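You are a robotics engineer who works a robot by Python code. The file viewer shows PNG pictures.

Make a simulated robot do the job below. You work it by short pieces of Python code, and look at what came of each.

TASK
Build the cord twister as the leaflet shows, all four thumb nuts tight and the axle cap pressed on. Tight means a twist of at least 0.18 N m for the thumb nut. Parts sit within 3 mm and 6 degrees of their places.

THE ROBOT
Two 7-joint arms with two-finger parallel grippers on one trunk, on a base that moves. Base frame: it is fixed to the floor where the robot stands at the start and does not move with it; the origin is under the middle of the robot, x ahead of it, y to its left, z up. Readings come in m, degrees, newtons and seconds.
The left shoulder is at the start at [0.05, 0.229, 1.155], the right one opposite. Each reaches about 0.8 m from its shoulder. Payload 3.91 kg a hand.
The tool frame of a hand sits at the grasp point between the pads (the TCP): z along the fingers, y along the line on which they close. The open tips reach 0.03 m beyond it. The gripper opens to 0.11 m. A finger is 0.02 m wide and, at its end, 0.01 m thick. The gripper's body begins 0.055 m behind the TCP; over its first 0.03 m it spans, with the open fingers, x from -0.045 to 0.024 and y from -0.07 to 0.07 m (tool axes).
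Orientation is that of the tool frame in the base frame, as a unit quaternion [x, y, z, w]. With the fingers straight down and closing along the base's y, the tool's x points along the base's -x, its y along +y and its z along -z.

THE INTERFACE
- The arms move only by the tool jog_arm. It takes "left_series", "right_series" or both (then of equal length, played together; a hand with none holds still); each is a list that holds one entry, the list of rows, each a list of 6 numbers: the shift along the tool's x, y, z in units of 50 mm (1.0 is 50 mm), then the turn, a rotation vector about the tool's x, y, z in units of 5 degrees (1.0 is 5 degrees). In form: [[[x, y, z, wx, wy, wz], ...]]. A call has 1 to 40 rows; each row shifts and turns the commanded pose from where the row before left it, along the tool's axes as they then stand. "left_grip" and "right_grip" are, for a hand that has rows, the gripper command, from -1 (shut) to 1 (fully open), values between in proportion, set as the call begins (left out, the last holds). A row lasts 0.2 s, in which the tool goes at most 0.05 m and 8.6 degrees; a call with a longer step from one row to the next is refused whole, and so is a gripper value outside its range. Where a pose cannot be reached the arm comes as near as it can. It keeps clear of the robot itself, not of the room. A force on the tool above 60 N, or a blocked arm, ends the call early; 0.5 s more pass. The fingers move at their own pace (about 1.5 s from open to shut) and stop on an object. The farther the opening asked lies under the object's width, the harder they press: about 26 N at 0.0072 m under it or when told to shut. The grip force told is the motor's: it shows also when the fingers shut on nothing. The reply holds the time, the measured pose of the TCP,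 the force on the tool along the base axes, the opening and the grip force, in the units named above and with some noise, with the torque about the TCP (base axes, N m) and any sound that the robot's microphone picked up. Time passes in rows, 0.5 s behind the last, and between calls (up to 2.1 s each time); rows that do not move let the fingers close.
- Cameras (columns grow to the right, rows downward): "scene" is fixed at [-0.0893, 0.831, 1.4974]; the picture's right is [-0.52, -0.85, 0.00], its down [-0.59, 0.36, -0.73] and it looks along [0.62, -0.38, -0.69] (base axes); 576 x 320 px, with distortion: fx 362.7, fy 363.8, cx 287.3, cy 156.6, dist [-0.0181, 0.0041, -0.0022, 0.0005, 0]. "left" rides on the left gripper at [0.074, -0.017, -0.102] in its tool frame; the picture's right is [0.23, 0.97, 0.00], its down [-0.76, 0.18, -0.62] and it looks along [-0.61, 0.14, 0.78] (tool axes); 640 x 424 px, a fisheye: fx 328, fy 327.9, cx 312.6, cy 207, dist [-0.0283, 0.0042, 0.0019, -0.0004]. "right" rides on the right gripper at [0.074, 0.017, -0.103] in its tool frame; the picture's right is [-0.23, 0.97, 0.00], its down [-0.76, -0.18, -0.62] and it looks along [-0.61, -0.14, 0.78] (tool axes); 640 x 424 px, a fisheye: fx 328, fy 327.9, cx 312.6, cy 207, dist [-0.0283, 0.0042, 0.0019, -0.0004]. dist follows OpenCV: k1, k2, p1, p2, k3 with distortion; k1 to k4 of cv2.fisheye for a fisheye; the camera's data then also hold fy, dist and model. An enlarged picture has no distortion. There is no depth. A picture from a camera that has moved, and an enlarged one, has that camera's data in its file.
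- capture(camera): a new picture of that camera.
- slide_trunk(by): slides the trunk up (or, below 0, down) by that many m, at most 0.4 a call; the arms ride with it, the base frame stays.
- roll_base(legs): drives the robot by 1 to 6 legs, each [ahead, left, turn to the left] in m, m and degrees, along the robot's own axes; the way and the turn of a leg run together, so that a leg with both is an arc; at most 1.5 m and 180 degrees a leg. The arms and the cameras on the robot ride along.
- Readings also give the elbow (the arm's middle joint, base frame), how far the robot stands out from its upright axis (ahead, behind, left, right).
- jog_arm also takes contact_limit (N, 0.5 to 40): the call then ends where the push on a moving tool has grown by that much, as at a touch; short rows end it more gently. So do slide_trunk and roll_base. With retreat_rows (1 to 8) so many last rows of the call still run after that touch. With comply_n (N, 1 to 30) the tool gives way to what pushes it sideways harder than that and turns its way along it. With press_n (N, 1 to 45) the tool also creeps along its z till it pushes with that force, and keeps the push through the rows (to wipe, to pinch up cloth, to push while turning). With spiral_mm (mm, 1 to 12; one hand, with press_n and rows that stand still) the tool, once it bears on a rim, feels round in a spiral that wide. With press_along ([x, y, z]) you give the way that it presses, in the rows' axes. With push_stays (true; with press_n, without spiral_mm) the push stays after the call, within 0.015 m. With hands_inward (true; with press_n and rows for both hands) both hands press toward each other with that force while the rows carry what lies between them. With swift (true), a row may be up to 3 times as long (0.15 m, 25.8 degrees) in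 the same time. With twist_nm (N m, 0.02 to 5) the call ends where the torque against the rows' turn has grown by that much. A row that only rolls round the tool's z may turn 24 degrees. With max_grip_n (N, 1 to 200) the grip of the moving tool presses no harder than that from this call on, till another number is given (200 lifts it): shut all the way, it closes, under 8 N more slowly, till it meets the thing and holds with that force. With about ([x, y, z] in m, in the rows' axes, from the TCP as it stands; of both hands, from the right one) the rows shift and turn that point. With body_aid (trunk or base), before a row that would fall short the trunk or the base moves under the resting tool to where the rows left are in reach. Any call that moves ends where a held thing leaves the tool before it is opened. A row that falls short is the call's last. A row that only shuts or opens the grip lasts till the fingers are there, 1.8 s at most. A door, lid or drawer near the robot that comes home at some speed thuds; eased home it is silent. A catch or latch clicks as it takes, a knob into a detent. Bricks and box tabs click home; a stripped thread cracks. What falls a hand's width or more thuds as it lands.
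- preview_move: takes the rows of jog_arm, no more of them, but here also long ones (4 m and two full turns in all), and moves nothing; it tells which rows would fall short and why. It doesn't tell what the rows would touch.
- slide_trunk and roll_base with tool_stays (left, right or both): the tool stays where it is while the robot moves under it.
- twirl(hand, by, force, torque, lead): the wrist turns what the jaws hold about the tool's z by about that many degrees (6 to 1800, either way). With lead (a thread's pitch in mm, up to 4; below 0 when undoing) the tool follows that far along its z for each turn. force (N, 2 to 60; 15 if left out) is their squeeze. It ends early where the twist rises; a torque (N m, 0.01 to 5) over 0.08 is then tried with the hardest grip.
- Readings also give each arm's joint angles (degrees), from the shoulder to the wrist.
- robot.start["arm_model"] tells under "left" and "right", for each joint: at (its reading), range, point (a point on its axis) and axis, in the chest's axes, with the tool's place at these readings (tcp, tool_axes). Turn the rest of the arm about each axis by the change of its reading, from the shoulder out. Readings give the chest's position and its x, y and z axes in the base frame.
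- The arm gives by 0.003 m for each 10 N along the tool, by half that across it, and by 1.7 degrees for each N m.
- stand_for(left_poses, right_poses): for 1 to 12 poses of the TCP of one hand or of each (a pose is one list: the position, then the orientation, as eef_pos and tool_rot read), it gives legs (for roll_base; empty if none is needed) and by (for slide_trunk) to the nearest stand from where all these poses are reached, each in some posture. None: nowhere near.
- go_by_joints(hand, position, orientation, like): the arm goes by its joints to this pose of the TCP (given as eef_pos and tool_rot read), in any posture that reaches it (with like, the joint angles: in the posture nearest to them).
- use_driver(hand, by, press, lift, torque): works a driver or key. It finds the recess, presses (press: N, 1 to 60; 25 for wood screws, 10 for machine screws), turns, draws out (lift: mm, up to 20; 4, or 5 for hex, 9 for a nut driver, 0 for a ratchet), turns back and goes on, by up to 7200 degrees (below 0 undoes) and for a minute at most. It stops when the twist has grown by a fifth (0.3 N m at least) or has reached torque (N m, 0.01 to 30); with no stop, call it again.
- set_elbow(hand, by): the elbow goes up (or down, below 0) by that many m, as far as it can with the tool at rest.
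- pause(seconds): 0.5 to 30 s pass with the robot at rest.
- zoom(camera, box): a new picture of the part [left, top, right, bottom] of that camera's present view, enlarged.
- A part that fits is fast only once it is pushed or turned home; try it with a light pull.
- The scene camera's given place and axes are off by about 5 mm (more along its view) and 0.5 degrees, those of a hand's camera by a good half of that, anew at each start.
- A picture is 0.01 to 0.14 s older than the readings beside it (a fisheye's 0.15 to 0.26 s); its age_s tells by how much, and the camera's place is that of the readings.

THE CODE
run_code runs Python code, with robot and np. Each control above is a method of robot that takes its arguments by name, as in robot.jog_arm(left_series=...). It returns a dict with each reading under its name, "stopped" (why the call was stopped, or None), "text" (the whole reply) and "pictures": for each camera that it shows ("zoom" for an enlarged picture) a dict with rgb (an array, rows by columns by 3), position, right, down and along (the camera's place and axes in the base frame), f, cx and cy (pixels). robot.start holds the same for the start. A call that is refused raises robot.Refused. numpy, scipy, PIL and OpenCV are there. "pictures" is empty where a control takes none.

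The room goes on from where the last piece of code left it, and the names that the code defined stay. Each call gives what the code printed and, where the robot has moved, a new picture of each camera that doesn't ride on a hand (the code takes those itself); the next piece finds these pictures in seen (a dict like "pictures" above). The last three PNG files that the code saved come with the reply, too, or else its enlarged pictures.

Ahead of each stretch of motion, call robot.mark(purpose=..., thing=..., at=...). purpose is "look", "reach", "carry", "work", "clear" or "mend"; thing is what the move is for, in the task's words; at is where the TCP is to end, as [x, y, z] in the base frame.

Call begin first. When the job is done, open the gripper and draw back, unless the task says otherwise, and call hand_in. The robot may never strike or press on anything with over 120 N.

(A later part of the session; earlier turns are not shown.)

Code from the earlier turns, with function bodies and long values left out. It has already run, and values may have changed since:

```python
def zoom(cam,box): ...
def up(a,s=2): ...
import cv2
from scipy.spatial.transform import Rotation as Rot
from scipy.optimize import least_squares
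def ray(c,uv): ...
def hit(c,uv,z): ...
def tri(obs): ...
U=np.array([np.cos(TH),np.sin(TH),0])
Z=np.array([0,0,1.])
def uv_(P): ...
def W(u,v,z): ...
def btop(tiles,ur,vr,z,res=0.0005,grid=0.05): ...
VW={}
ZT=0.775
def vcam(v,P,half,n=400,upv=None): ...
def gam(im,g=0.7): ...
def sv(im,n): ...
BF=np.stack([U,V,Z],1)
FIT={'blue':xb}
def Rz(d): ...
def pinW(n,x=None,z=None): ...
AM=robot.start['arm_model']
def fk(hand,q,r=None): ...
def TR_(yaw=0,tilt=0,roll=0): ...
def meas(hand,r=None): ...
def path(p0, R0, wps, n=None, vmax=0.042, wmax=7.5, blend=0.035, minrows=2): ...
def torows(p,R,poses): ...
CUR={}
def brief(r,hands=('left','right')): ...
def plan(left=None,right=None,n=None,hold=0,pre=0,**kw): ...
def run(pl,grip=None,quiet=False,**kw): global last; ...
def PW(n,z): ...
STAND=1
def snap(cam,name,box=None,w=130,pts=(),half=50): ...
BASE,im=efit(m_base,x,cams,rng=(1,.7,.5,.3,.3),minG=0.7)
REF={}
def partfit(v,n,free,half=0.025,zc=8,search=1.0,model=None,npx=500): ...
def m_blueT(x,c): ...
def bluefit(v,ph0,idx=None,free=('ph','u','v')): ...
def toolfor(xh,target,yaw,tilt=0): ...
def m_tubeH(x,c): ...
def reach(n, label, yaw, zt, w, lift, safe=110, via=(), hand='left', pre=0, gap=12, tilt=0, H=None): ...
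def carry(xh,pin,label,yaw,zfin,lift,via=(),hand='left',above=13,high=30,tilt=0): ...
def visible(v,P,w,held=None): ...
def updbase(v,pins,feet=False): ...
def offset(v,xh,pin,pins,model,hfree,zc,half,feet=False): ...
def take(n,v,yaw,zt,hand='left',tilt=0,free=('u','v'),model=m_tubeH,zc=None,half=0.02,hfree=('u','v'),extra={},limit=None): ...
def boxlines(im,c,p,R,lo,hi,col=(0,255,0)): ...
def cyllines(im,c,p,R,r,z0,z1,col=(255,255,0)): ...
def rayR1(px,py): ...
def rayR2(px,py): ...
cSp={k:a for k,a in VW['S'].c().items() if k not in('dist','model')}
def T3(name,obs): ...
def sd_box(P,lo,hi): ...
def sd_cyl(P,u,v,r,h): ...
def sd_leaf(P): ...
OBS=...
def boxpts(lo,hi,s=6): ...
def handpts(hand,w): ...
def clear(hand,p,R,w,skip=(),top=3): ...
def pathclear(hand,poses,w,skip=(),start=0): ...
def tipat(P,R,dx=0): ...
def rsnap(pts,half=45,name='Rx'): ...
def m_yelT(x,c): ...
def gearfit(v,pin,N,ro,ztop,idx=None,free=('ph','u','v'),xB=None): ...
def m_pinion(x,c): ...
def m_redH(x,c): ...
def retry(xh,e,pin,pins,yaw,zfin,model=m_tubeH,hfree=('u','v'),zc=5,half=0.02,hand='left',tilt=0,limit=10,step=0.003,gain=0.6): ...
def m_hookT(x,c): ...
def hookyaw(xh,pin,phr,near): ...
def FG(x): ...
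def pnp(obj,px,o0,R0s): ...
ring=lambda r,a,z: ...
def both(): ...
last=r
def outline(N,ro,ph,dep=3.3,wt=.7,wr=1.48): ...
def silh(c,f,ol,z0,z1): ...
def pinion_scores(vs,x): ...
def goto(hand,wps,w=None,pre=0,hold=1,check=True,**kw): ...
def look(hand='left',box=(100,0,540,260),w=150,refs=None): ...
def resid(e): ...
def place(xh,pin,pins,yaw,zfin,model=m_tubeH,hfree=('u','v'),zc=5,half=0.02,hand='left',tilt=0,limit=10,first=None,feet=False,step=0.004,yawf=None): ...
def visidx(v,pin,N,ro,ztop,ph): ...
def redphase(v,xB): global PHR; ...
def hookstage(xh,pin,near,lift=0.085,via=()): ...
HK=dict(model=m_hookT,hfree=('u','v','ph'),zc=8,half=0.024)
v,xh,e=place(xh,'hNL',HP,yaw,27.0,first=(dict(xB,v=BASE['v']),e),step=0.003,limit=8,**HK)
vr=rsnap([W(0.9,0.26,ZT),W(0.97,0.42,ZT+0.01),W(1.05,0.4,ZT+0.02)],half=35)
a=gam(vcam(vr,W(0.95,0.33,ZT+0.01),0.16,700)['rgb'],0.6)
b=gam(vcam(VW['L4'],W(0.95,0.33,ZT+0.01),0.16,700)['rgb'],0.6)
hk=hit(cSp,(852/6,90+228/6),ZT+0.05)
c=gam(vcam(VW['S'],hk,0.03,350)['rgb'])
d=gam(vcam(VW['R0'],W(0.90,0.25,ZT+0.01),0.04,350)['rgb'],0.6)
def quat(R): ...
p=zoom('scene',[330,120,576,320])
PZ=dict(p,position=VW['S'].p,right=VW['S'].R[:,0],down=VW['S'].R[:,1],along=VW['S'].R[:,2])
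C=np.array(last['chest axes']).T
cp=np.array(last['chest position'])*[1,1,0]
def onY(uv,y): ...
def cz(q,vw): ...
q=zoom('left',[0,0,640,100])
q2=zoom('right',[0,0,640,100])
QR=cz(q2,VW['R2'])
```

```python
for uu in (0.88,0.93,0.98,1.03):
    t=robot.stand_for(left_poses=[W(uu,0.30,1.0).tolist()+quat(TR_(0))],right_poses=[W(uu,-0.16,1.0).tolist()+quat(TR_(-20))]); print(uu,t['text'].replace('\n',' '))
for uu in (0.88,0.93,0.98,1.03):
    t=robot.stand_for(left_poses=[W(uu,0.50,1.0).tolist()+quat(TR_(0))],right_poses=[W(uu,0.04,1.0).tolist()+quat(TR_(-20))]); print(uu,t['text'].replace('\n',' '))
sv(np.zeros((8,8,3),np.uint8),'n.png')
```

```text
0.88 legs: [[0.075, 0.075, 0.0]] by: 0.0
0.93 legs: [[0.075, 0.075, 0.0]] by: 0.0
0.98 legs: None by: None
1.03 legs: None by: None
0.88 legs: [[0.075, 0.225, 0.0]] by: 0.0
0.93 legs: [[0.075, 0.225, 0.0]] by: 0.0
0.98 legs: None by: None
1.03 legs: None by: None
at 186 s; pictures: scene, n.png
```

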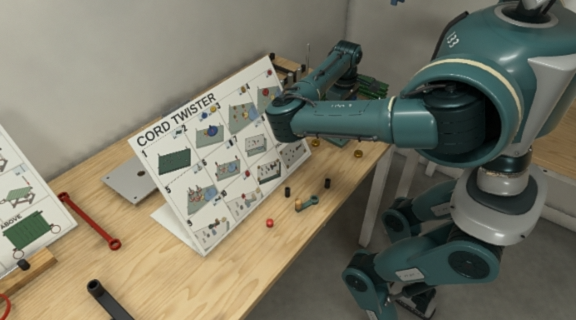

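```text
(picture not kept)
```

```python
def standr(u,v,hd,z=1.153):
    R=Rz(22+hd); return {'chest axes':R.T.tolist(),'chest position':(W(u,v,z)).tolist()}
def swivel(pts):
    s,e,w=pts[1],pts[3],pts[5]; a=(w-s)/np.linalg.norm(w-s); up_=Z-a*a[2]; up_/=np.linalg.norm(up_); lf=np.cross(up_,a); d=e-s
    return np.degrees(np.arctan2(d@up_,d@lf))
def ik(hand,p,R,sw,q0,st=None):
    rg=np.array(AM[hand]['range'])
    def res(q):
        t,Rt,pts=fk(hand,q,st); return np.r_[(t-p)*1e3,Rot.from_matrix(Rt.T@R).as_rotvec()*300,(swivel(pts)-sw)*0.05]
    s=least_squares(res,np.clip(q0,rg[:,0]+1,rg[:,1]-1),bounds=(rg[:,0],rg[:,1])); pts=fk(hand,s.x,st)[2]
    return s.x,np.linalg.norm(s.fun[:6]),pts
def armclear(pts,skip=()):
    s,e,w=pts[1],pts[3],pts[5]; t=np.linspace(0,1,40)[:,None]; out={}
    for P,rad in ((e+(w-e)*t,58-14*np.minimum(1,t[:,0]*2)),(s+(e-s)*t,60)):
        Pb=(P@BF-[0,0,ZT])*1e3
        for k,f in OBS.items():
            if k not in skip: out[k]=min(out.get(k,1e9),float((f(Pb)-rad).min()))
    k=min(out,key=out.get); return k,round(out[k])
print('now swivel',swivel(fk('left',last['left_joint angles'])[2]))
OBS['wall']=lambda P:1140-P[:,0]
q0=np.array([90,80,-60,40,60,-60,0.])
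for (u,vv_,hd) in ((0.265,0.123,-45),(0.275,0.17,-45),(0.30,0.12,-30)):
  for z in (1.153,1.21):
    st=standr(u,vv_,hd,z)
    for tilt in (-20,-30):
        R=TR_(10,tilt); P=W(1.066,0.393,ZT+0.018)-R[:,2]*0.032; o=[]
        for sw in (20,50,85):
            q,e,pts=ik('left',P,R,sw,q0,st); o.append((round(swivel(pts)),round(e),armclear(pts)[1]))
        print(u,vv_,hd,z,tilt,o,q.round(0),clear('left',P,R,0.026,top=1))
```

```text
now swivel -14.664835016566146
0.265 0.123 -45 1.153 -20 [(20, 0, -11), (40, 0, 14), (40, 0, 14)] [ 106.   79. -147.   54.  110.  -41.   27.] [('bin', 32.1)]
0.265 0.123 -45 1.153 -30 [(20, 0, -23), (32, 0, -6), (32, 0, -6)] [ 112.   86. -147.   66.   82.  -35.   48.] [('bin', 21.7)]
0.265 0.123 -45 1.21 -20 [(20, 0, 3), (50, 0, 34), (57, 0, 39)] [  87.   71. -147.   45.  132.  -32.   17.] [('bin', 32.1)]
0.265 0.123 -45 1.21 -30 [(20, 0, -10), (50, 0, 25), (51, 0, 26)] [  92.   77. -147.   58.   96.  -21.   48.] [('bin', 21.7)]
0.275 0.17 -45 1.153 -20 [(20, 0, -4), (36, 0, 21), (36, 0, 21)] [ 109.   78. -147.   62.   99.  -42.   40.] [('bin', 32.1)]
0.275 0.17 -45 1.153 -30 [(20, 0, -17), (31, 0, 2), (31, 0, 2)] [ 112.   84. -147.   73.   73.  -38.   60.] [('bin', 21.7)]
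0.275 0.17 -45 1.21 -20 [(20, 0, 11), (50, 0, 48), (51, 0, 49)] [  93.   70. -147.   54.  115.  -32.   35.] [('bin', 32.1)]
0.275 0.17 -45 1.21 -30 [(20, 0, -3), (47, 0, 33), (47, 0, 33)] [  96.   75. -147.   66.   79.  -25.   66.] [('bin', 21.7)]
0.3 0.12 -30 1.153 -20 [(20, 0, -9), (46, 0, 26), (46, 0, 26)] [ 101.   57. -147.   56.  114.  -39.   33.] [('bin', 32.1)]
0.3 0.12 -30 1.153 -30 [(20, 0, -21), (42, 0, 12), (42, 0, 12)] [ 104.   63. -147.   68.   85.  -31.   57.] [('bin', 21.7)]
0.3 0.12 -30 1.21 -20 [(20, 0, 6), (50, 0, 37), (55, 0, 42)] [  89.   52. -147.   47.  125.  -33.   27.] [('bin', 32.1)]
0.3 0.12 -30 1.21 -30 [(20, 0, -7), (50, 0, 28), (52, 0, 30)] [  92.   57. -147.   60.   90.  -22.   59.] [('bin', 21.7)]
at 186 s; pictures: none, as the robot has not moved
```

```python
for ul,ur in ((0.99,0.86),(1.02,0.84),(1.04,0.80),(1.06,0.74),(1.08,0.70),(1.10,0.62),(1.12,0.5)):
    t=robot.stand_for(left_poses=[W(ul,0.34,1.0).tolist()+quat(TR_(0))],right_poses=[W(ur,-0.10,1.0).tolist()+quat(TR_(-40))]); print(ul,ur,t['text'].replace('\n',' '))
for ul in (1.04,1.07,1.10,1.13):
    t=robot.stand_for(left_poses=[W(ul,0.34,1.0).tolist()+quat(TR_(0))]); print(ul,t['text'].replace('\n',' '))
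p=zoom('scene',[335,120,445,260]); sv(gam(np.array(up(p['rgb'])),0.55),'a.png')
```

```text
0.99 0.86 legs: None by: None
1.02 0.84 legs: None by: None
1.04 0.8 legs: None by: None
1.06 0.74 legs: None by: None
1.08 0.7 legs: None by: None
1.1 0.62 legs: None by: None
1.12 0.5 legs: None by: None
1.04 legs: [[0.0, 0.15, 0.0], [0.0, 0.0, -60.0]] by: 0.0
1.07 legs: None by: None
1.1 legs: None by: None
1.13 legs: None by: None
at 186 s; pictures: scene, a.png
```

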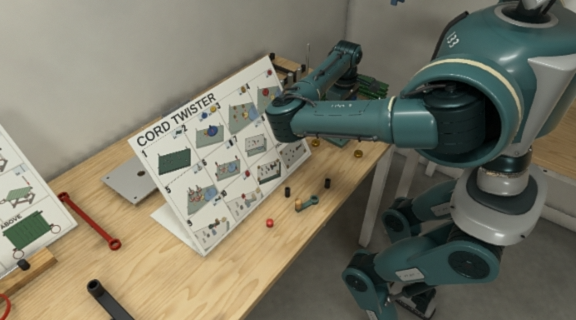

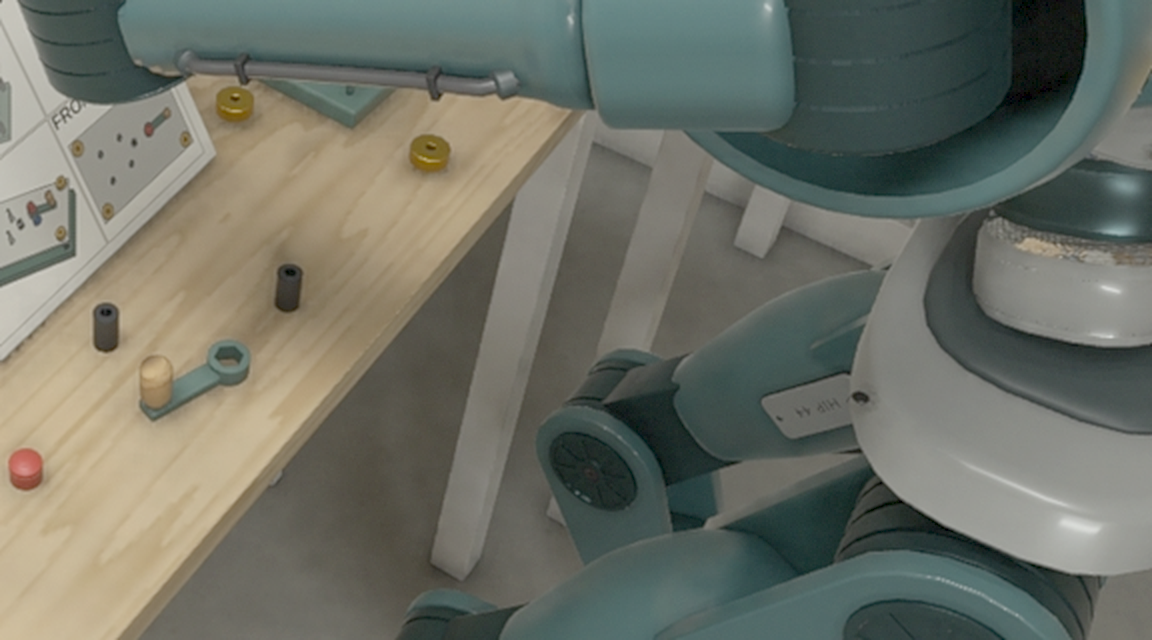

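```python
for (u,vv_,hd) in ((0.35,0.11,-16),(0.318,0.16,-30),(0.288,0.21,-45),(0.27,0.25,-60)):
  for z in (1.22,1.28):
    st=standr(u,vv_,hd,z); o=[]
    for tilt in (-8,-14,-20,-26):
        R=TR_(4,tilt); P=W(1.066,0.393,ZT+0.02)-R[:,2]*0.032; oo=[]
        for sw in (0,45):
            q,e,pts=ik('left',P,R,sw,q0,st); oo.append(armclear(pts)[1] if e<0.5 else None)
        o.append((tilt,oo,round(q[3])))
    print(u,hd,z,uv_(pts[1]).round(3)[:2],o)
sv(np.zeros((8,8,3),np.uint8),'n.png')
```

```text
0.35 -16 1.22 [0.461 0.316] [(-8, [1, 13], 15), (-14, [-6, 38], 38), (-20, [-15, 40], 49), (-26, [-25, 35], 57)]
0.35 -16 1.28 [0.461 0.316] [(-8, [None, None], 8), (-14, [None, None], 8), (-20, [6, 40], 34), (-26, [-5, 38], 44)]
0.318 -30 1.22 [0.476 0.333] [(-8, [1, 44], 35), (-14, [-5, 52], 48), (-20, [-13, 51], 57), (-26, [-23, 44], 64)]
0.318 -30 1.28 [0.476 0.333] [(-8, [None, None], 8), (-14, [18, 52], 32), (-20, [8, 54], 44), (-26, [-3, 48], 52)]
0.288 -45 1.22 [0.485 0.337] [(-8, [2, 55], 41), (-14, [-4, 60], 52), (-20, [-12, 57], 61), (-26, [-22, 50], 67)]
0.288 -45 1.28 [0.485 0.337] [(-8, [27, 47], 20), (-14, [19, 62], 39), (-20, [9, 61], 49), (-26, [-2, 54], 56)]
0.27 -60 1.22 [0.493 0.321] [(-8, [2, 60], 45), (-14, [-4, 64], 55), (-20, [-12, 57], 63), (-26, [44, 51], 69)]
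0.27 -60 1.28 [0.493 0.321] [(-8, [27, 58], 28), (-14, [19, 67], 42), (-20, [9, 65], 52), (-26, [-3, 56], 58)]
at 186 s; pictures: n.png
```

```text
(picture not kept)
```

```python
Q0=cz(QR,VW['R0']); print(Q0['f'],Q0['cx'],Q0['cy'])
Xj,e=tri([(VW['S'].c(),(523,0)),(Q0,(110,395))]); print('joint?',uv_(Xj),e)
Xb=W(0.3124,-0.7016,0.81)
d0=ray(Q0,(110,395)); d1=ray(Q0,(0,410)); print(uv_(Q0['position']),uv_(d0),uv_(d1))
hdir=(Xj-Xb)*[1,1,0]; n=np.cross(hdir,Z); t=((Xb-Q0['position'])@n)/(d1@n); print('on 2nd arm',uv_(Q0['position']+d1*t))
for t in (0.4,0.5,0.6,0.7): print(t,uv_(Q0['position']+d1*t))
a=zoom('right',[0,0,640,424]); print(a['f'],a['cx'],a['cy']); b=zoom('right',[0,100,200,424])
sv(np.hstack([gam(a['rgb']),gam(b['rgb'])]),'a.png')
```

```text
149.2 319.8 319.8
joint? [ 0.3494 -0.8041  1.0144] [np.float64(0.001121798349206743), np.float64(0.001121798349206552)]
[ 0.3406 -0.067   1.2177] [ 0.0121 -0.9643 -0.2646] [-0.1388 -0.9756 -0.1704]
on 2nd arm [ 0.2679 -0.5781  1.1284]
0.4 [ 0.2851 -0.4572  1.1495]
0.5 [ 0.2712 -0.5547  1.1325]
0.6 [ 0.2573 -0.6523  1.1155]
0.7 [ 0.2434 -0.7499  1.0984]
149.2 319.8 319.8
at 186 s; pictures: a.png
```

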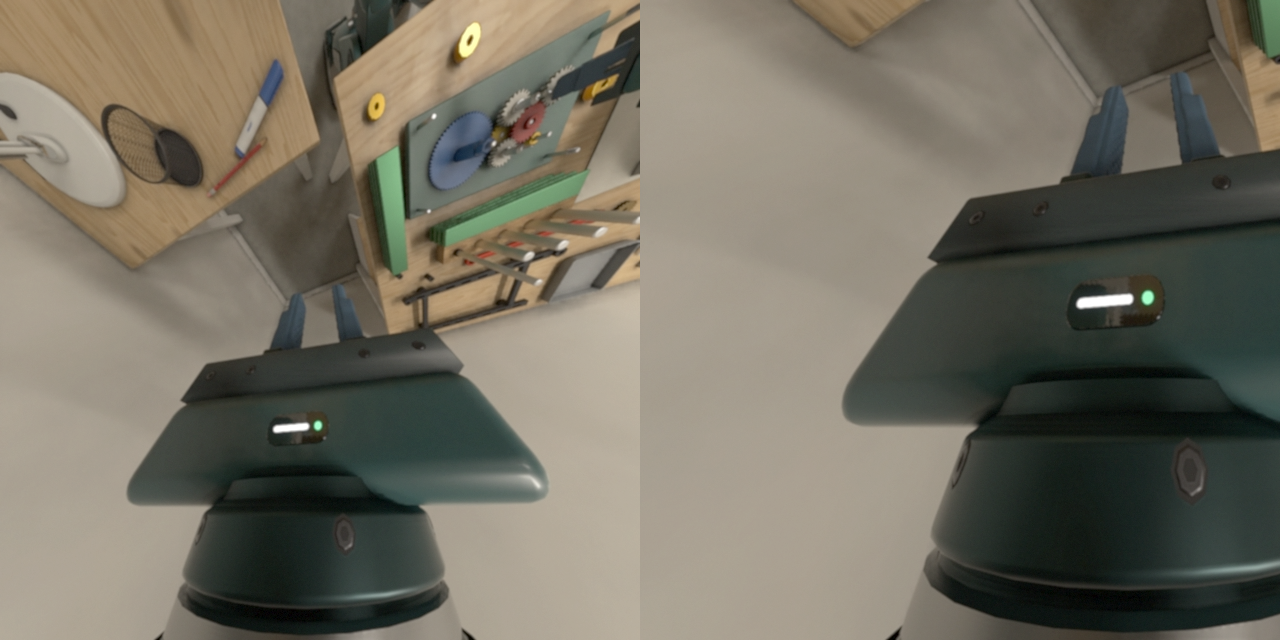

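```python
CUR['right']=meas('right'); CUR['right']=(CUR['right'][0],TR_(-12))
p0,R0_=CUR['left']
pl=plan(left=[(p0+0.075*Z,R0_),(W(0.50,0.55,1.07),TR_(45))],right=[(W(0.65,-0.07,1.12),TR_(-12))],pre=2,blend=0.04)
# the right hand starts once the left one has left
n=len(pl['left']); k=7; po=path(*CUR['right'],[(W(0.645,-0.07,1.11),TR_(-12))],n=n-k); pl['right']=[CUR['right']]*k+po
t=robot.preview_move(**{h+'_series':[torows(*CUR[h],po)] for h,po in pl.items()})['text']; print(n,t)
print(pathclear('left',pl['left'],0.026,skip=('baseplate','hNL'),start=3), min(np.linalg.norm(a[0][:2]-b[0][:2]) for a,b in zip(pl['left'],pl['right'])))
if 'every row' in t:
    robot.mark(purpose='reach',thing='hook gear',at=W(1.058,0.393,ZT+0.05).tolist())
    r=run(pl,grip=dict(left=0.026))
sv(np.zeros((8,8,3),np.uint8),'n.png')
```

```text
20 every row is in reach
[(2.5, 'sNL', 22.9), (3, 'sNL', 28.7), (3.5, 'sNL', 39.6), (4, 'sNL', 53.7)] 0.39130451275928735
left err mm [ 2.3  2.4 -0.9]
right err mm [ 0.1  0.2 -0.3]
left uvz [ 502.3  552.4 1069.1] ang [44.9  -0.19 -0.13] F [-0.9  0.2  0. ] M [0.01 0.01 0.01] w 0.0256 0.1 q [81.0, 109.7, -63.1, 115.2, 100.9, -105.2, 53.4] elb [0.21 0.58 1.18]
right uvz [ 645.1  -69.8 1109.7] ang [-11.9   -0.34  -0.03] F [-0.8  0.2  0.2] M [0.04 0.01 0.03] w 0.0296 0.0 q [107.6, 34.8, -84.0, 105.9, -71.7, 101.1, -95.0] elb [ 0.54 -0.35  1.24]
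t 191.2 chest z 1.1547 stopped: None ["left joints allow a turn about the tool's z of: [220.0, -120.0]", "right joints allow a turn about the tool's z of: [300.0, -80.0]"]
at 191 s; pictures: scene, n.png
```

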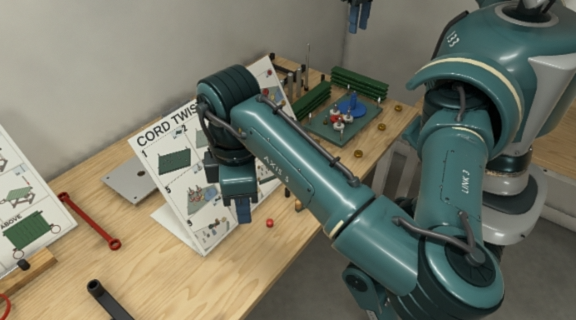

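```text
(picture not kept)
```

```python
r=robot.slide_trunk(by=0.125); last=r; brief(r)
if not r['stopped']:
    r=robot.roll_base(legs=[[0.011,0.088,-44.3]]); last=r; brief(r); print(r['robot x, y, heading'],uv_(np.array(r['chest position'])),r['trunk travel left (down, up)'])
for h in ('left','right'): CUR[h]=meas(h)
c=robot.capture(camera='left')['pictures']['left']; sv(c['rgb'],'l.png')
```

```text
left uvz [ 501.6  552.  1192.2] ang [44.9  -0.16  0.03] F [-0.1 -0.7  0. ] M [-0.   -0.03  0.  ] w 0.0256 0.1 q [81.7, 109.4, -63.4, 115.2, 100.7, -105.6, 53.5] elb [0.22 0.57 1.3 ]
right uvz [ 645.   -71.2 1233.5] ang [-11.9   -0.34  -0.03] F [-0.1 -0.4  0.3] M [-0.01  0.    0.02] w 0.0296 0.1 q [108.0, 34.9, -84.4, 105.9, -71.4, 100.9, -95.2] elb [ 0.54 -0.34  1.36]
t 193.3 chest z 1.2785 stopped: None []
left uvz [ 674.6  468.3 1193.5] ang [24.31 -0.11 -0.05] F [-0.1  0.1  0.2] M [-0.   -0.03 -0.04] w 0.0256 0.2 q [81.7, 109.4, -63.3, 115.2, 100.8, -105.7, 53.5] elb [0.41 0.59 1.3 ]
right uvz [ 589.1 -163.8 1235. ] ang [-32.55  -0.34   0.03] F [0.1 0.1 0.4] M [-0.01  0.02  0.  ] w 0.0296 0.2 q [108.1, 34.8, -84.4, 105.9, -71.4, 100.9, -95.2] elb [ 0.4  -0.38  1.36]
t 199.0 chest z 1.2775 stopped: stopped in leg 1: the robot was blocked (the scanner: something stands in the base's way); the commanded pose is now the measured one ['stops so far: 1', "stopped in leg 1: the robot was blocked (the scanner: something stands in the base's way); the commanded pose is now the measured one"]
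[0.2035, 0.1783, 0.5] [0.2543 0.0889 1.2775] [-0.497, 0.006]
at 199 s; pictures: scene, l.png
```

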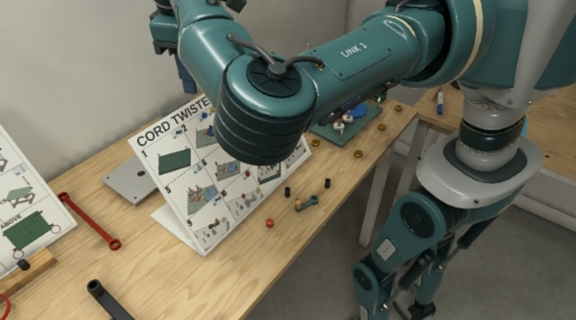

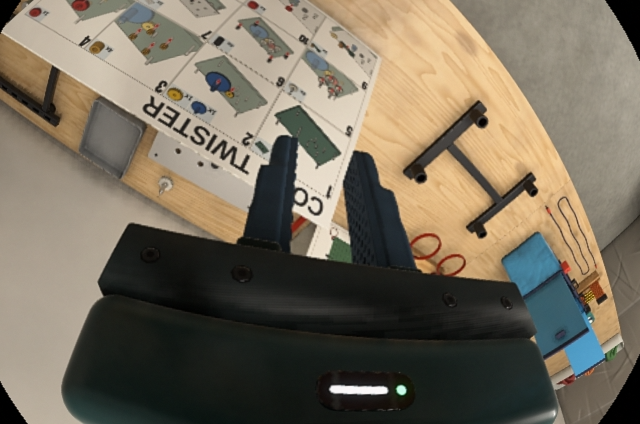

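```python
print(last['text'].split('stands out')[1][:40])
def endstand(legs,r=None):
    x,y,h=(r or last)['robot x, y, heading']; p=np.array([x,y,0.])
    for a,l,t in legs:
        s=np.sinc(t/360); p=p+Rz(h+t/2)@[a*s,l*s,0]; h+=t
    return uv_(p)[:2].round(3),round(h-22,1)
for ul in (0.96,0.99,1.02,1.04,1.06,1.08):
  for vl in (0.2,0.36):
    t=robot.stand_for(left_poses=[W(ul,vl,1.0).tolist()+quat(TR_(0))]); print(ul,vl,t['legs'],t['by'],endstand(t['legs']) if t['legs'] is not None else '')
p=zoom('scene',[330,130,576,320]); sv(gam(np.array(up(p['rgb'])),0.55),'a.png')
```

```text
: [0.451, 0.295, 0.583, 0.449]
chest pos
0.96 0.2 [[0.0, 0.0, -30.0]] -0.1 (array([0.255, 0.089]), -51.5)
0.96 0.36 [[-0.075, 0.225, 0.0], [0.0, 0.0, -30.0]] -0.1 (array([0.268, 0.326]), -51.5)
0.99 0.2 [[0.0, 0.0, -30.0]] -0.1 (array([0.255, 0.089]), -51.5)
0.99 0.36 [[-0.075, 0.225, 0.0], [0.0, 0.0, -60.0]] -0.1 (array([0.268, 0.326]), -81.5)
1.02 0.2 [[0.0, 0.0, -30.0]] -0.1 (array([0.255, 0.089]), -51.5)
1.02 0.36 [[-0.075, 0.225, 0.0], [0.0, 0.0, -60.0]] -0.1 (array([0.268, 0.326]), -81.5)
1.04 0.2 [[0.0, 0.0, -30.0]] -0.1 (array([0.255, 0.089]), -51.5)
1.04 0.36 [[-0.075, 0.225, 0.0], [0.0, 0.0, -60.0]] -0.1 (array([0.268, 0.326]), -81.5)
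1.06 0.2 [[-0.075, 0.225, 0.0], [0.0, 0.0, -60.0]] -0.1 (array([0.268, 0.326]), -81.5)
1.06 0.36 [[-0.075, 0.225, 0.0], [0.0, 0.0, -60.0]] -0.1 (array([0.268, 0.326]), -81.5)
1.08 0.2 None None 
1.08 0.36 None None
at 199 s; pictures: scene, a.png
```

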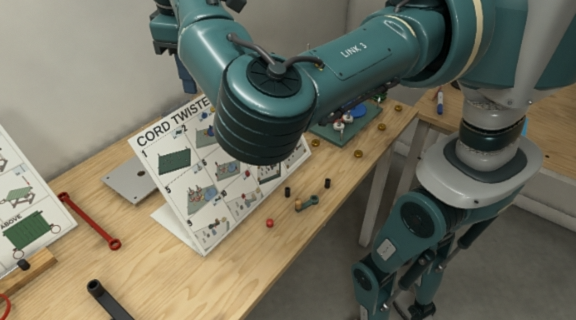

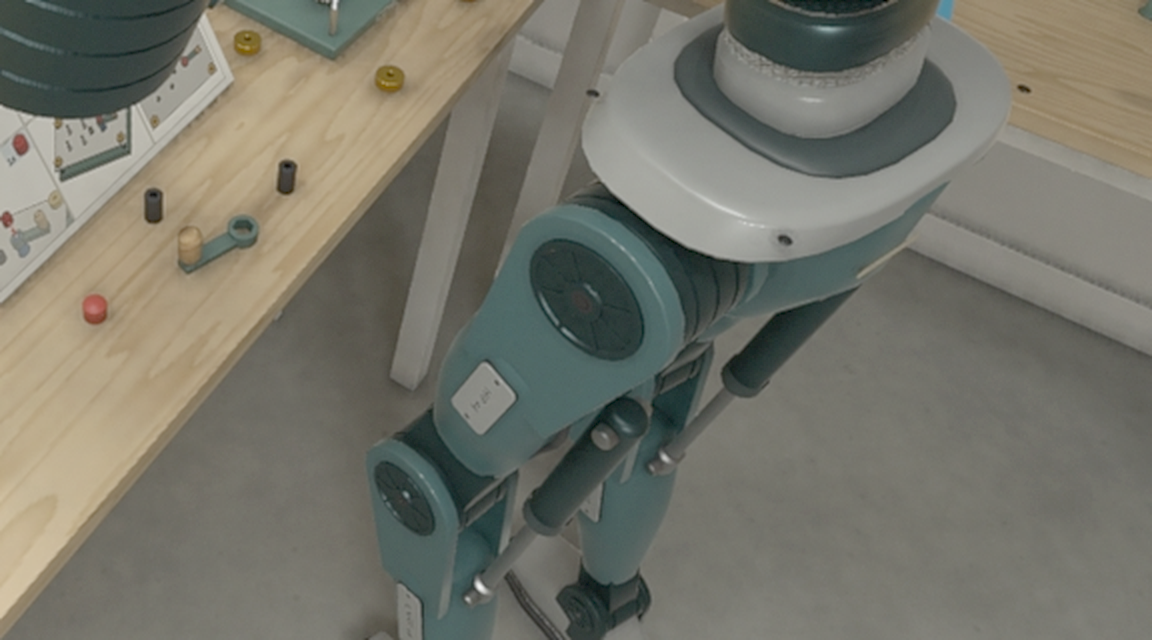

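```python
def legto(u,vv_,hd):
    x,y,h=last['robot x, y, heading']; t=hd+22-h; d=Rz(-h-t/2)@(W(u,vv_,0)-[x,y,0])/np.sinc(t/360); return [float(d[0]),float(d[1]),float(t)]
lg=legto(0.252,0.25,-60); print(lg,endstand([lg]))
r=robot.roll_base(legs=[lg]); last=r; brief(r); print(r['robot x, y, heading'],uv_(np.array(r['chest position'])))
for h in ('left','right'): CUR[h]=meas(h)
c=robot.capture(camera='left')['pictures']['left']; sv(c['rgb'],'l.png')
```

```text
[-0.10972383458219724, 0.12191687844984489, -38.5] (array([0.252, 0.25 ]), -60.0)
left uvz [ 700.7  450.8 1194. ] ang [19.47 -0.04  0.11] F [-0.2  0.6 -0.1] M [-0.03 -0.01  0.02] w 0.0256 0.0 q [81.7, 109.4, -63.3, 115.2, 100.8, -105.7, 53.5] elb [0.45 0.6  1.3 ]
right uvz [ 560.8 -172.2 1235.2] ang [-37.51  -0.24  -0.08] F [-0.2  0.8  0.1] M [-0.04 -0.01  0.01] w 0.0296 0.2 q [108.1, 34.8, -84.4, 105.9, -71.4, 100.9, -95.2] elb [ 0.35 -0.38  1.36]
t 201.9 chest z 1.2771 stopped: stopped in leg 1: the robot was blocked (the scanner: something stands in the base's way); the commanded pose is now the measured one ['stops so far: 2', "stopped in leg 1: the robot was blocked (the scanner: something stands in the base's way); the commanded pose is now the measured one"]
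[0.1915, 0.1927, -4.2] [0.2481 0.1076 1.2771]
at 202 s; pictures: scene, l.png
```

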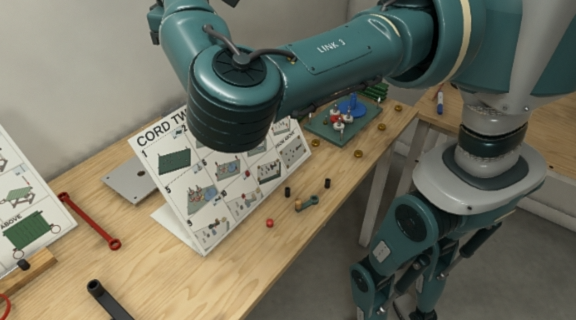

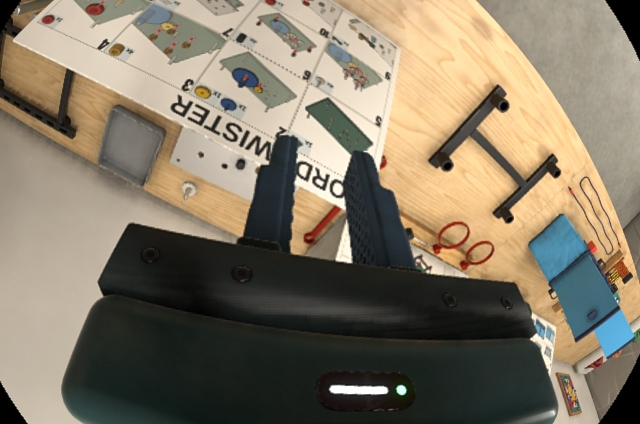

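```python
q0=np.array([90,90,-100,40,90,-50,0.])
for (u,vv_,hd) in ((0.25,0.25,-77),(0.25,0.29,-77),(0.245,0.22,-68)):
    st=standr(u,vv_,hd,1.278); o=[]
    for tilt in (-10,-14,-18,-22):
        R=TR_(10,tilt); P=W(1.066,0.393,ZT+0.02)-R[:,2]*0.032; oo=[]
        for sw in (-15,0,45):
            q,e,pts=ik('left',P,R,sw,q0,st); oo.append(armclear(pts)[1] if e<0.5 else None)
        o.append((tilt,oo,round(q[3])))
    print(u,vv_,hd,uv_(pts[1]).round(3)[:2],o,q.round(0))
    for n,P,R in [('slA',PW('sl3',45),TR_(-40,-8)),('slB',PW('sl4',45),TR_(0)),('sl2',PW('sl2',45),TR_(-60)),('sl1',PW('sl1',45),TR_(-60)),('crank',PW('crank',36),TR_(-18)),('cap',PW('cap',36),TR_(-30)),('n4',PW('n4',36),TR_(-60)),('sFR',pinW('sFR',z=85),TR_(-50))]:
        q,e,pts=ik('left',P,R,0,np.array([70,30,-85,90,75,-80,40.]),st); print('   ',n,round(e),q.round(0),armclear(pts))
sv(np.zeros((8,8,3),np.uint8),'n.png')
```

```text
0.25 0.25 -77 [0.484 0.253] [(-10, [None, None, None], 50), (-14, [None, None, None], 52), (-18, [None, None, None], 54), (-22, [None, None, None], 56)] [  60.   92. -147.   56.  164.  -12.   10.]
    slA 0 [ 61.  31. -79.  22.  81. -58.  29.] ('thin', 41)
    slB 0 [ 57.  41. -73.  28.  84. -66.  61.] ('thin', 18)
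    sl2 0 [-57.  44. -11. 137.  13. -71.  57.] ('leaf', 97)
    sl1 0 [-66.  90. -31. 132. -10. -42. 114.] ('leaf', 82)
    crank 0 [-66.  59. -19. 135.   2. -57. 118.] ('leaf', 99)
    cap 0 [-66.  81. -48. 124. -36. -44. 158.] ('leaf', 87)
    n4 0 [ 62.  26. -94.  67.  72. -66.  63.] ('slatB', 127)
    sFR 0 [ 59.  49. -81.  75.  74. -71.  54.] ('leaf', 65)
0.25 0.29 -77 [0.484 0.293] [(-10, [15, 23, 46], 22), (-14, [3, 17, 56], 35), (-18, [-7, 10, 57], 43), (-22, [-16, 3, 55], 49)] [-55.  73.   5.  49. 102. -28.  40.]
    slA 22 [  67.   22. -123.    8.  126.  -54.   22.] ('thin', 42)
    slB 15 [  65.   29. -118.    8.  129.  -62.   51.] ('thin', 14)
    sl2 0 [-29.  63. -38. 135.  19. -71.  79.] ('leaf', 39)
    sl1 0 [-66.  87. -21. 133.   5. -44. 101.] ('leaf', 82)
    crank 0 [-64.  23.   0. 135.  11. -70.  76.] ('leaf', 157)
    cap 0 [-66.  82. -41. 128. -25. -44. 149.] ('leaf', 86)
    n4 0 [ 64.  18. -94.  52.  77. -65.  54.] ('slatB', 127)
    sFR 0 [ 63.  42. -84.  63.  77. -70.  50.] ('leaf', 74)
0.245 0.22 -68 [0.476 0.259] [(-10, [None, None, None], 8), (-14, [10, 17, 36], 21), (-18, [-3, 9, 44], 34), (-22, [-13, 2, 44], 41)] [-25.  77. -24.  41. 112. -29.  26.]
    slA 4 [  67.   16. -124.    8.  125.  -55.   19.] ('thin', 46)
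    slB 0 [  65.   24. -120.    8.  128.  -63.   48.] ('thin', 16)
    sl2 0 [-49.  53. -19. 136.  15. -71.  57.] ('leaf', 97)
    sl1 0 [  58.   92. -147.  131.    1.  -40.   95.] ('leaf', 94)
    crank 0 [-66.  56. -14. 135.   8. -58. 103.] ('leaf', 127)
    cap 0 [-66.  88. -44. 124. -32. -40. 152.] ('leaf', 98)
    n4 0 [ 64.  17. -98.  64.  73. -66.  60.] ('slatB', 127)
    sFR 0 [ 64.  40. -87.  72.  75. -70.  52.] ('leaf', 69)
at 202 s; pictures: n.png
```

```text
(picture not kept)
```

```python
def legs_via(pts):
    x,y,h=last['robot x, y, heading']; p=np.array([x,y,0.]); out=[]
    for u,vv_,hd in pts:
        t=hd+22-h; d=Rz(-h-t/2)@(W(u,vv_,0)-p)/np.sinc(t/360); out.append([float(d[0]),float(d[1]),float(t)]); p=W(u,vv_,0); h+=t
    return out
def cornermax(legs):
    x,y,h=last['robot x, y, heading']; p=np.array([x,y,0.]); o=[]
    for a,l,t in legs:
        for k in range(20):
            p=p+Rz(h+t/40)@[a/20,l/20,0]; h+=t/20; o.append(round((p+Rz(h)@[0.1725,0.159,0])@U,3))
    return o[::3]
lg=legs_via([(0.215,0.18,-42),(0.25,0.28,-77)]); print(lg,cornermax(lg))
r=robot.roll_base(legs=lg); last=r; brief(r); print(r['robot x, y, heading'],uv_(np.array(r['chest position'])))
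for h in ('left','right'): CUR[h]=meas(h)
c=robot.capture(camera='left')['pictures']['left']; sv(c['rgb'],'l.png')
```

```text
[[-0.0699554852175255, 0.041157745141247815, -15.8], [-0.06947424409101122, 0.08218270143366688, -35.0]] [np.float64(0.473), np.float64(0.47), np.float64(0.466), np.float64(0.462), np.float64(0.458), np.float64(0.454), np.float64(0.451), np.float64(0.45), np.float64(0.45), np.float64(0.45), np.float64(0.449), np.float64(0.448), np.float64(0.446), np.float64(0.444)]
left uvz [ 798.6  148.2 1193.4] ang [-31.06  -0.11   0.01] F [-0.7 -0.3 -0.2] M [0.   0.01 0.  ] w 0.0256 0.0 q [81.7, 109.4, -63.3, 115.2, 100.8, -105.7, 53.5] elb [0.75 0.43 1.3 ]
right uvz [ 229.2 -139.8 1234.8] ang [-88.08  -0.32  -0.07] F [-0.1  0.  -1. ] M [ 0.01 -0.04 -0.02] w 0.0296 0.1 q [108.1, 34.9, -84.4, 105.9, -71.4, 100.9, -95.2] elb [-0.06 -0.1   1.36]
t 205.0 chest z 1.2777 stopped: None ['stops so far: 2']
[0.1231, 0.3514, -54.7] [0.2467 0.2788 1.2777]
at 205 s; pictures: scene, l.png
```

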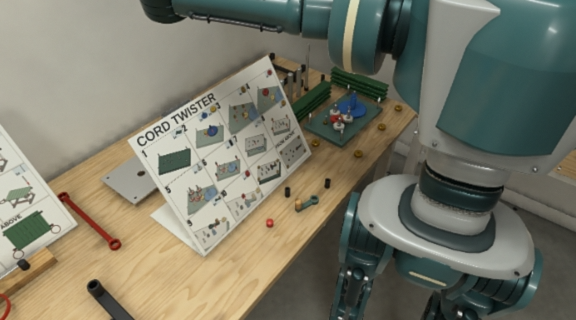

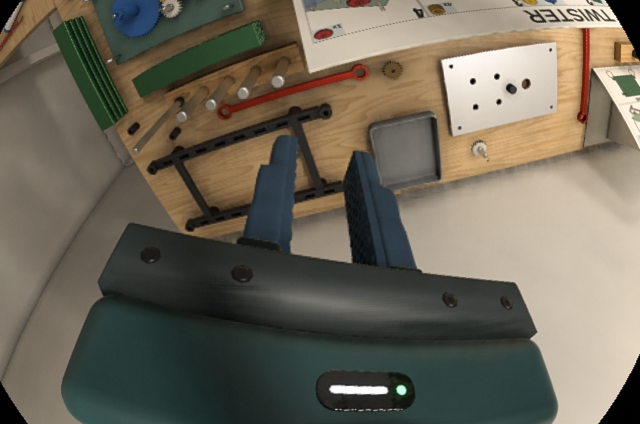

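```python
import inspect
print(OBS); print({k:{a:(round(float(b),2) if np.isscalar(b) else b) for a,b in v.items()} for k,v in FIT.items()}); print(BASE); print(HK); print(list(VW.keys()), list(REF.keys()) if isinstance(REF,dict) else REF); print(STAND)
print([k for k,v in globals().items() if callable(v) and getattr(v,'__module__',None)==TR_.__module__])
print(last['text'])
```

```text
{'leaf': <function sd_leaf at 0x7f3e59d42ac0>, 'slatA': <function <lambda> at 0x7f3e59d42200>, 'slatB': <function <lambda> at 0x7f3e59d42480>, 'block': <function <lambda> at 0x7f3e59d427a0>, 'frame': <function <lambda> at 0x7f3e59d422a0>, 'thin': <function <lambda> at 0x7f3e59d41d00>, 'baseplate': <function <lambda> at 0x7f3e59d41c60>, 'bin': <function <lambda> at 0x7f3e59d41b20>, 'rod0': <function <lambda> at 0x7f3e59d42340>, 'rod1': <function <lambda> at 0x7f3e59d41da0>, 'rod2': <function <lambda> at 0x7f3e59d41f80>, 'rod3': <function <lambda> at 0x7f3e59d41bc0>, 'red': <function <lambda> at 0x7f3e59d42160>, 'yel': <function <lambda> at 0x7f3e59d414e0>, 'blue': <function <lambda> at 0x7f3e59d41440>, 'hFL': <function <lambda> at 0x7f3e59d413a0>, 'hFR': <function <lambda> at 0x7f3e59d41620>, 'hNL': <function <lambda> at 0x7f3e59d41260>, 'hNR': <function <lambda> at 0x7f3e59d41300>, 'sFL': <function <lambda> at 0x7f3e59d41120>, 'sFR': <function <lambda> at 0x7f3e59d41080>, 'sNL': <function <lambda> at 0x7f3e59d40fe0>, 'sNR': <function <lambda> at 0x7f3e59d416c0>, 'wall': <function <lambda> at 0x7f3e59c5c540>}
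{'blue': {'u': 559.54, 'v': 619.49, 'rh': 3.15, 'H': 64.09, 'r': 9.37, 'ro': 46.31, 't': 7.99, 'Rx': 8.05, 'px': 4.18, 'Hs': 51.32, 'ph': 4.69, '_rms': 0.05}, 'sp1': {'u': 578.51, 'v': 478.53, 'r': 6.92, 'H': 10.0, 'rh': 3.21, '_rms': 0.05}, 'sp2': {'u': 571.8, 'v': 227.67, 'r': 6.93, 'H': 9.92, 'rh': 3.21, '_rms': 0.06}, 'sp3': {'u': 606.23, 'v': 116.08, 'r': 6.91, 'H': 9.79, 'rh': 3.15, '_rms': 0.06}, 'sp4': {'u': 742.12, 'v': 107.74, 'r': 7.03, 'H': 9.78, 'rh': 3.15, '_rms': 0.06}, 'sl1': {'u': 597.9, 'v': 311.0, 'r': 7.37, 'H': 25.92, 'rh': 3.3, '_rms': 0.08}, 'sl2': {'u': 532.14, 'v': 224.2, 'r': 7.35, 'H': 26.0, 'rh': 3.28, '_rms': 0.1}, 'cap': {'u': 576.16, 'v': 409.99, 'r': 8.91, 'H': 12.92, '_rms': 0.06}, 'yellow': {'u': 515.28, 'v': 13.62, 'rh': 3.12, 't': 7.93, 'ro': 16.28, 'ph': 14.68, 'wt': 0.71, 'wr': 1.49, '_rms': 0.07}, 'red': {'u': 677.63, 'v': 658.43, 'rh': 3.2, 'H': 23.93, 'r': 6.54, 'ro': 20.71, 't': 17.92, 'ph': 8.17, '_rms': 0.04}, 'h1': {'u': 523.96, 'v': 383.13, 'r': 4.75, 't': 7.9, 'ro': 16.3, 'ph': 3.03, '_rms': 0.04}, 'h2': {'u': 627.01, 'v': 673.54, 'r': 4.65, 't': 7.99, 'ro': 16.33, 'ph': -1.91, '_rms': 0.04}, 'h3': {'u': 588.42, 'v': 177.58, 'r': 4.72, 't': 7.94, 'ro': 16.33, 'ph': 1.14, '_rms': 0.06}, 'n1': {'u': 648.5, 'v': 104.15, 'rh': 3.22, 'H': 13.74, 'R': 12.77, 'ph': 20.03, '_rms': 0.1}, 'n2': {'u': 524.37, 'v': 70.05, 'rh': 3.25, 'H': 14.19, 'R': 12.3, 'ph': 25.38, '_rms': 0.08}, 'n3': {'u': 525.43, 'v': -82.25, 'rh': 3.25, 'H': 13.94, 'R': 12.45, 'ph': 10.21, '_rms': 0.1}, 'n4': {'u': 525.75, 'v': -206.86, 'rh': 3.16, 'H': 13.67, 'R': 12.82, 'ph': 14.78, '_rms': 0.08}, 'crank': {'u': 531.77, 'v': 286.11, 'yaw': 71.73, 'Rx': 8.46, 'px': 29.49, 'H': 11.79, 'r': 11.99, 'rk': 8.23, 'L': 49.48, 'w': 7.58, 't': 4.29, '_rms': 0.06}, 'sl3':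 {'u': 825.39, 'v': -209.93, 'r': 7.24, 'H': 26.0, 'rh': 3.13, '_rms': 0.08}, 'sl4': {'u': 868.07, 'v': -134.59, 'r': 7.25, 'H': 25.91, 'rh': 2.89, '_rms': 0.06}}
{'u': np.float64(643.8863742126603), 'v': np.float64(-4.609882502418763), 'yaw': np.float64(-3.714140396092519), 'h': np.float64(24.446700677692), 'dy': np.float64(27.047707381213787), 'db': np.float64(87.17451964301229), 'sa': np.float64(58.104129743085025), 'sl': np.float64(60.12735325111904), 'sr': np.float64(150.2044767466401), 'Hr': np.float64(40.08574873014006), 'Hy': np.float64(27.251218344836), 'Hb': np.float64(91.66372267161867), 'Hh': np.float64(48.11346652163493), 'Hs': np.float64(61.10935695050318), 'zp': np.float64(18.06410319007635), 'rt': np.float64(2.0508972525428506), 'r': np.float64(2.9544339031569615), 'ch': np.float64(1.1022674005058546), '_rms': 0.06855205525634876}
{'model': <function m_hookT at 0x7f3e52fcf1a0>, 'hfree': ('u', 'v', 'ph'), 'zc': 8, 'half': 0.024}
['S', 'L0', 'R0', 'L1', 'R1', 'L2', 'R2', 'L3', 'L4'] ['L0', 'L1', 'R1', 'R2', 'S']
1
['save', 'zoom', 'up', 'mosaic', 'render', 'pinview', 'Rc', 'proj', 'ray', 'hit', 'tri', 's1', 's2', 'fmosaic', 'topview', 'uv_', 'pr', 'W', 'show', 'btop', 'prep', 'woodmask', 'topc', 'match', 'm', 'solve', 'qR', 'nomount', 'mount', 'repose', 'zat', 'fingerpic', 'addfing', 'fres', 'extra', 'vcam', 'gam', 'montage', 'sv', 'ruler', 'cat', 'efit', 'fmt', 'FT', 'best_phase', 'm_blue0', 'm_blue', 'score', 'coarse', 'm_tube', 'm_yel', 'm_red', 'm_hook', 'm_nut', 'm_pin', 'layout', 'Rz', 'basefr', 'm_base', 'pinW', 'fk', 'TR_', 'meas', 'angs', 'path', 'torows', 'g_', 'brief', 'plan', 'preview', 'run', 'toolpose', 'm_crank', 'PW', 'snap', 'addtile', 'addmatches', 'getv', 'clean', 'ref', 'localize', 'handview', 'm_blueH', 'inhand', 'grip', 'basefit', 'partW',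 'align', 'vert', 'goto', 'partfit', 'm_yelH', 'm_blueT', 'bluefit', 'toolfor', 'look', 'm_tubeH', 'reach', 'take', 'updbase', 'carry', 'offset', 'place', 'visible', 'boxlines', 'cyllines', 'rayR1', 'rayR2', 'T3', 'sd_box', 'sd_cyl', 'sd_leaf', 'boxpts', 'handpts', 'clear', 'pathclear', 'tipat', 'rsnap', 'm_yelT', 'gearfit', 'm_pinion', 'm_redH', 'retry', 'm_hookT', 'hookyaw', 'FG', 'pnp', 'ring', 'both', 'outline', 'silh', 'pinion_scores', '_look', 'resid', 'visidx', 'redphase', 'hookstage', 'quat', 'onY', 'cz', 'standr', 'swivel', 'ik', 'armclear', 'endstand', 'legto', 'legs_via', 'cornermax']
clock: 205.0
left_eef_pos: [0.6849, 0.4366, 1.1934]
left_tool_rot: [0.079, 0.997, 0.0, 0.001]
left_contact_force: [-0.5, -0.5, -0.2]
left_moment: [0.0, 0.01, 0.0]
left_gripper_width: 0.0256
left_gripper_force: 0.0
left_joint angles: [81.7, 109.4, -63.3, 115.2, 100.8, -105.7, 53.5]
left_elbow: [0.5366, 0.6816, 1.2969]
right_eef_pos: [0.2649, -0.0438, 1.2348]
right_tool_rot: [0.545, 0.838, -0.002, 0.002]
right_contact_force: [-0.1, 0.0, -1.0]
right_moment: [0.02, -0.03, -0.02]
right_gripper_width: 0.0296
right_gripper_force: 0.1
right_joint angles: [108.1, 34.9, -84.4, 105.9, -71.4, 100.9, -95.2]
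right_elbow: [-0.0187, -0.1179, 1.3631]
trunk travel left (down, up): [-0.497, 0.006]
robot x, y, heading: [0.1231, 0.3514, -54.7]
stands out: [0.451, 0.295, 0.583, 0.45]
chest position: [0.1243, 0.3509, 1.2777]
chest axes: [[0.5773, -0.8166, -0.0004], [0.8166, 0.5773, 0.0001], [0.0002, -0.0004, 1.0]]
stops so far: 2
at 205 s; pictures: none, as the robot has not moved
```

```python
v=snap('left','L5',box=(0,0,640,424),w=120); VW5=v
sv(cv2.resize(gam(v.base['rgb']),None,fx=2,fy=2,interpolation=cv2.INTER_CUBIC),'a.png')
sv(gam(btop(v.T(),(0.55,1.17),(-0.3,0.75),ZT,res=0.0006)),'b.png')
```

```text
at 205 s; pictures: a.png, b.png
```

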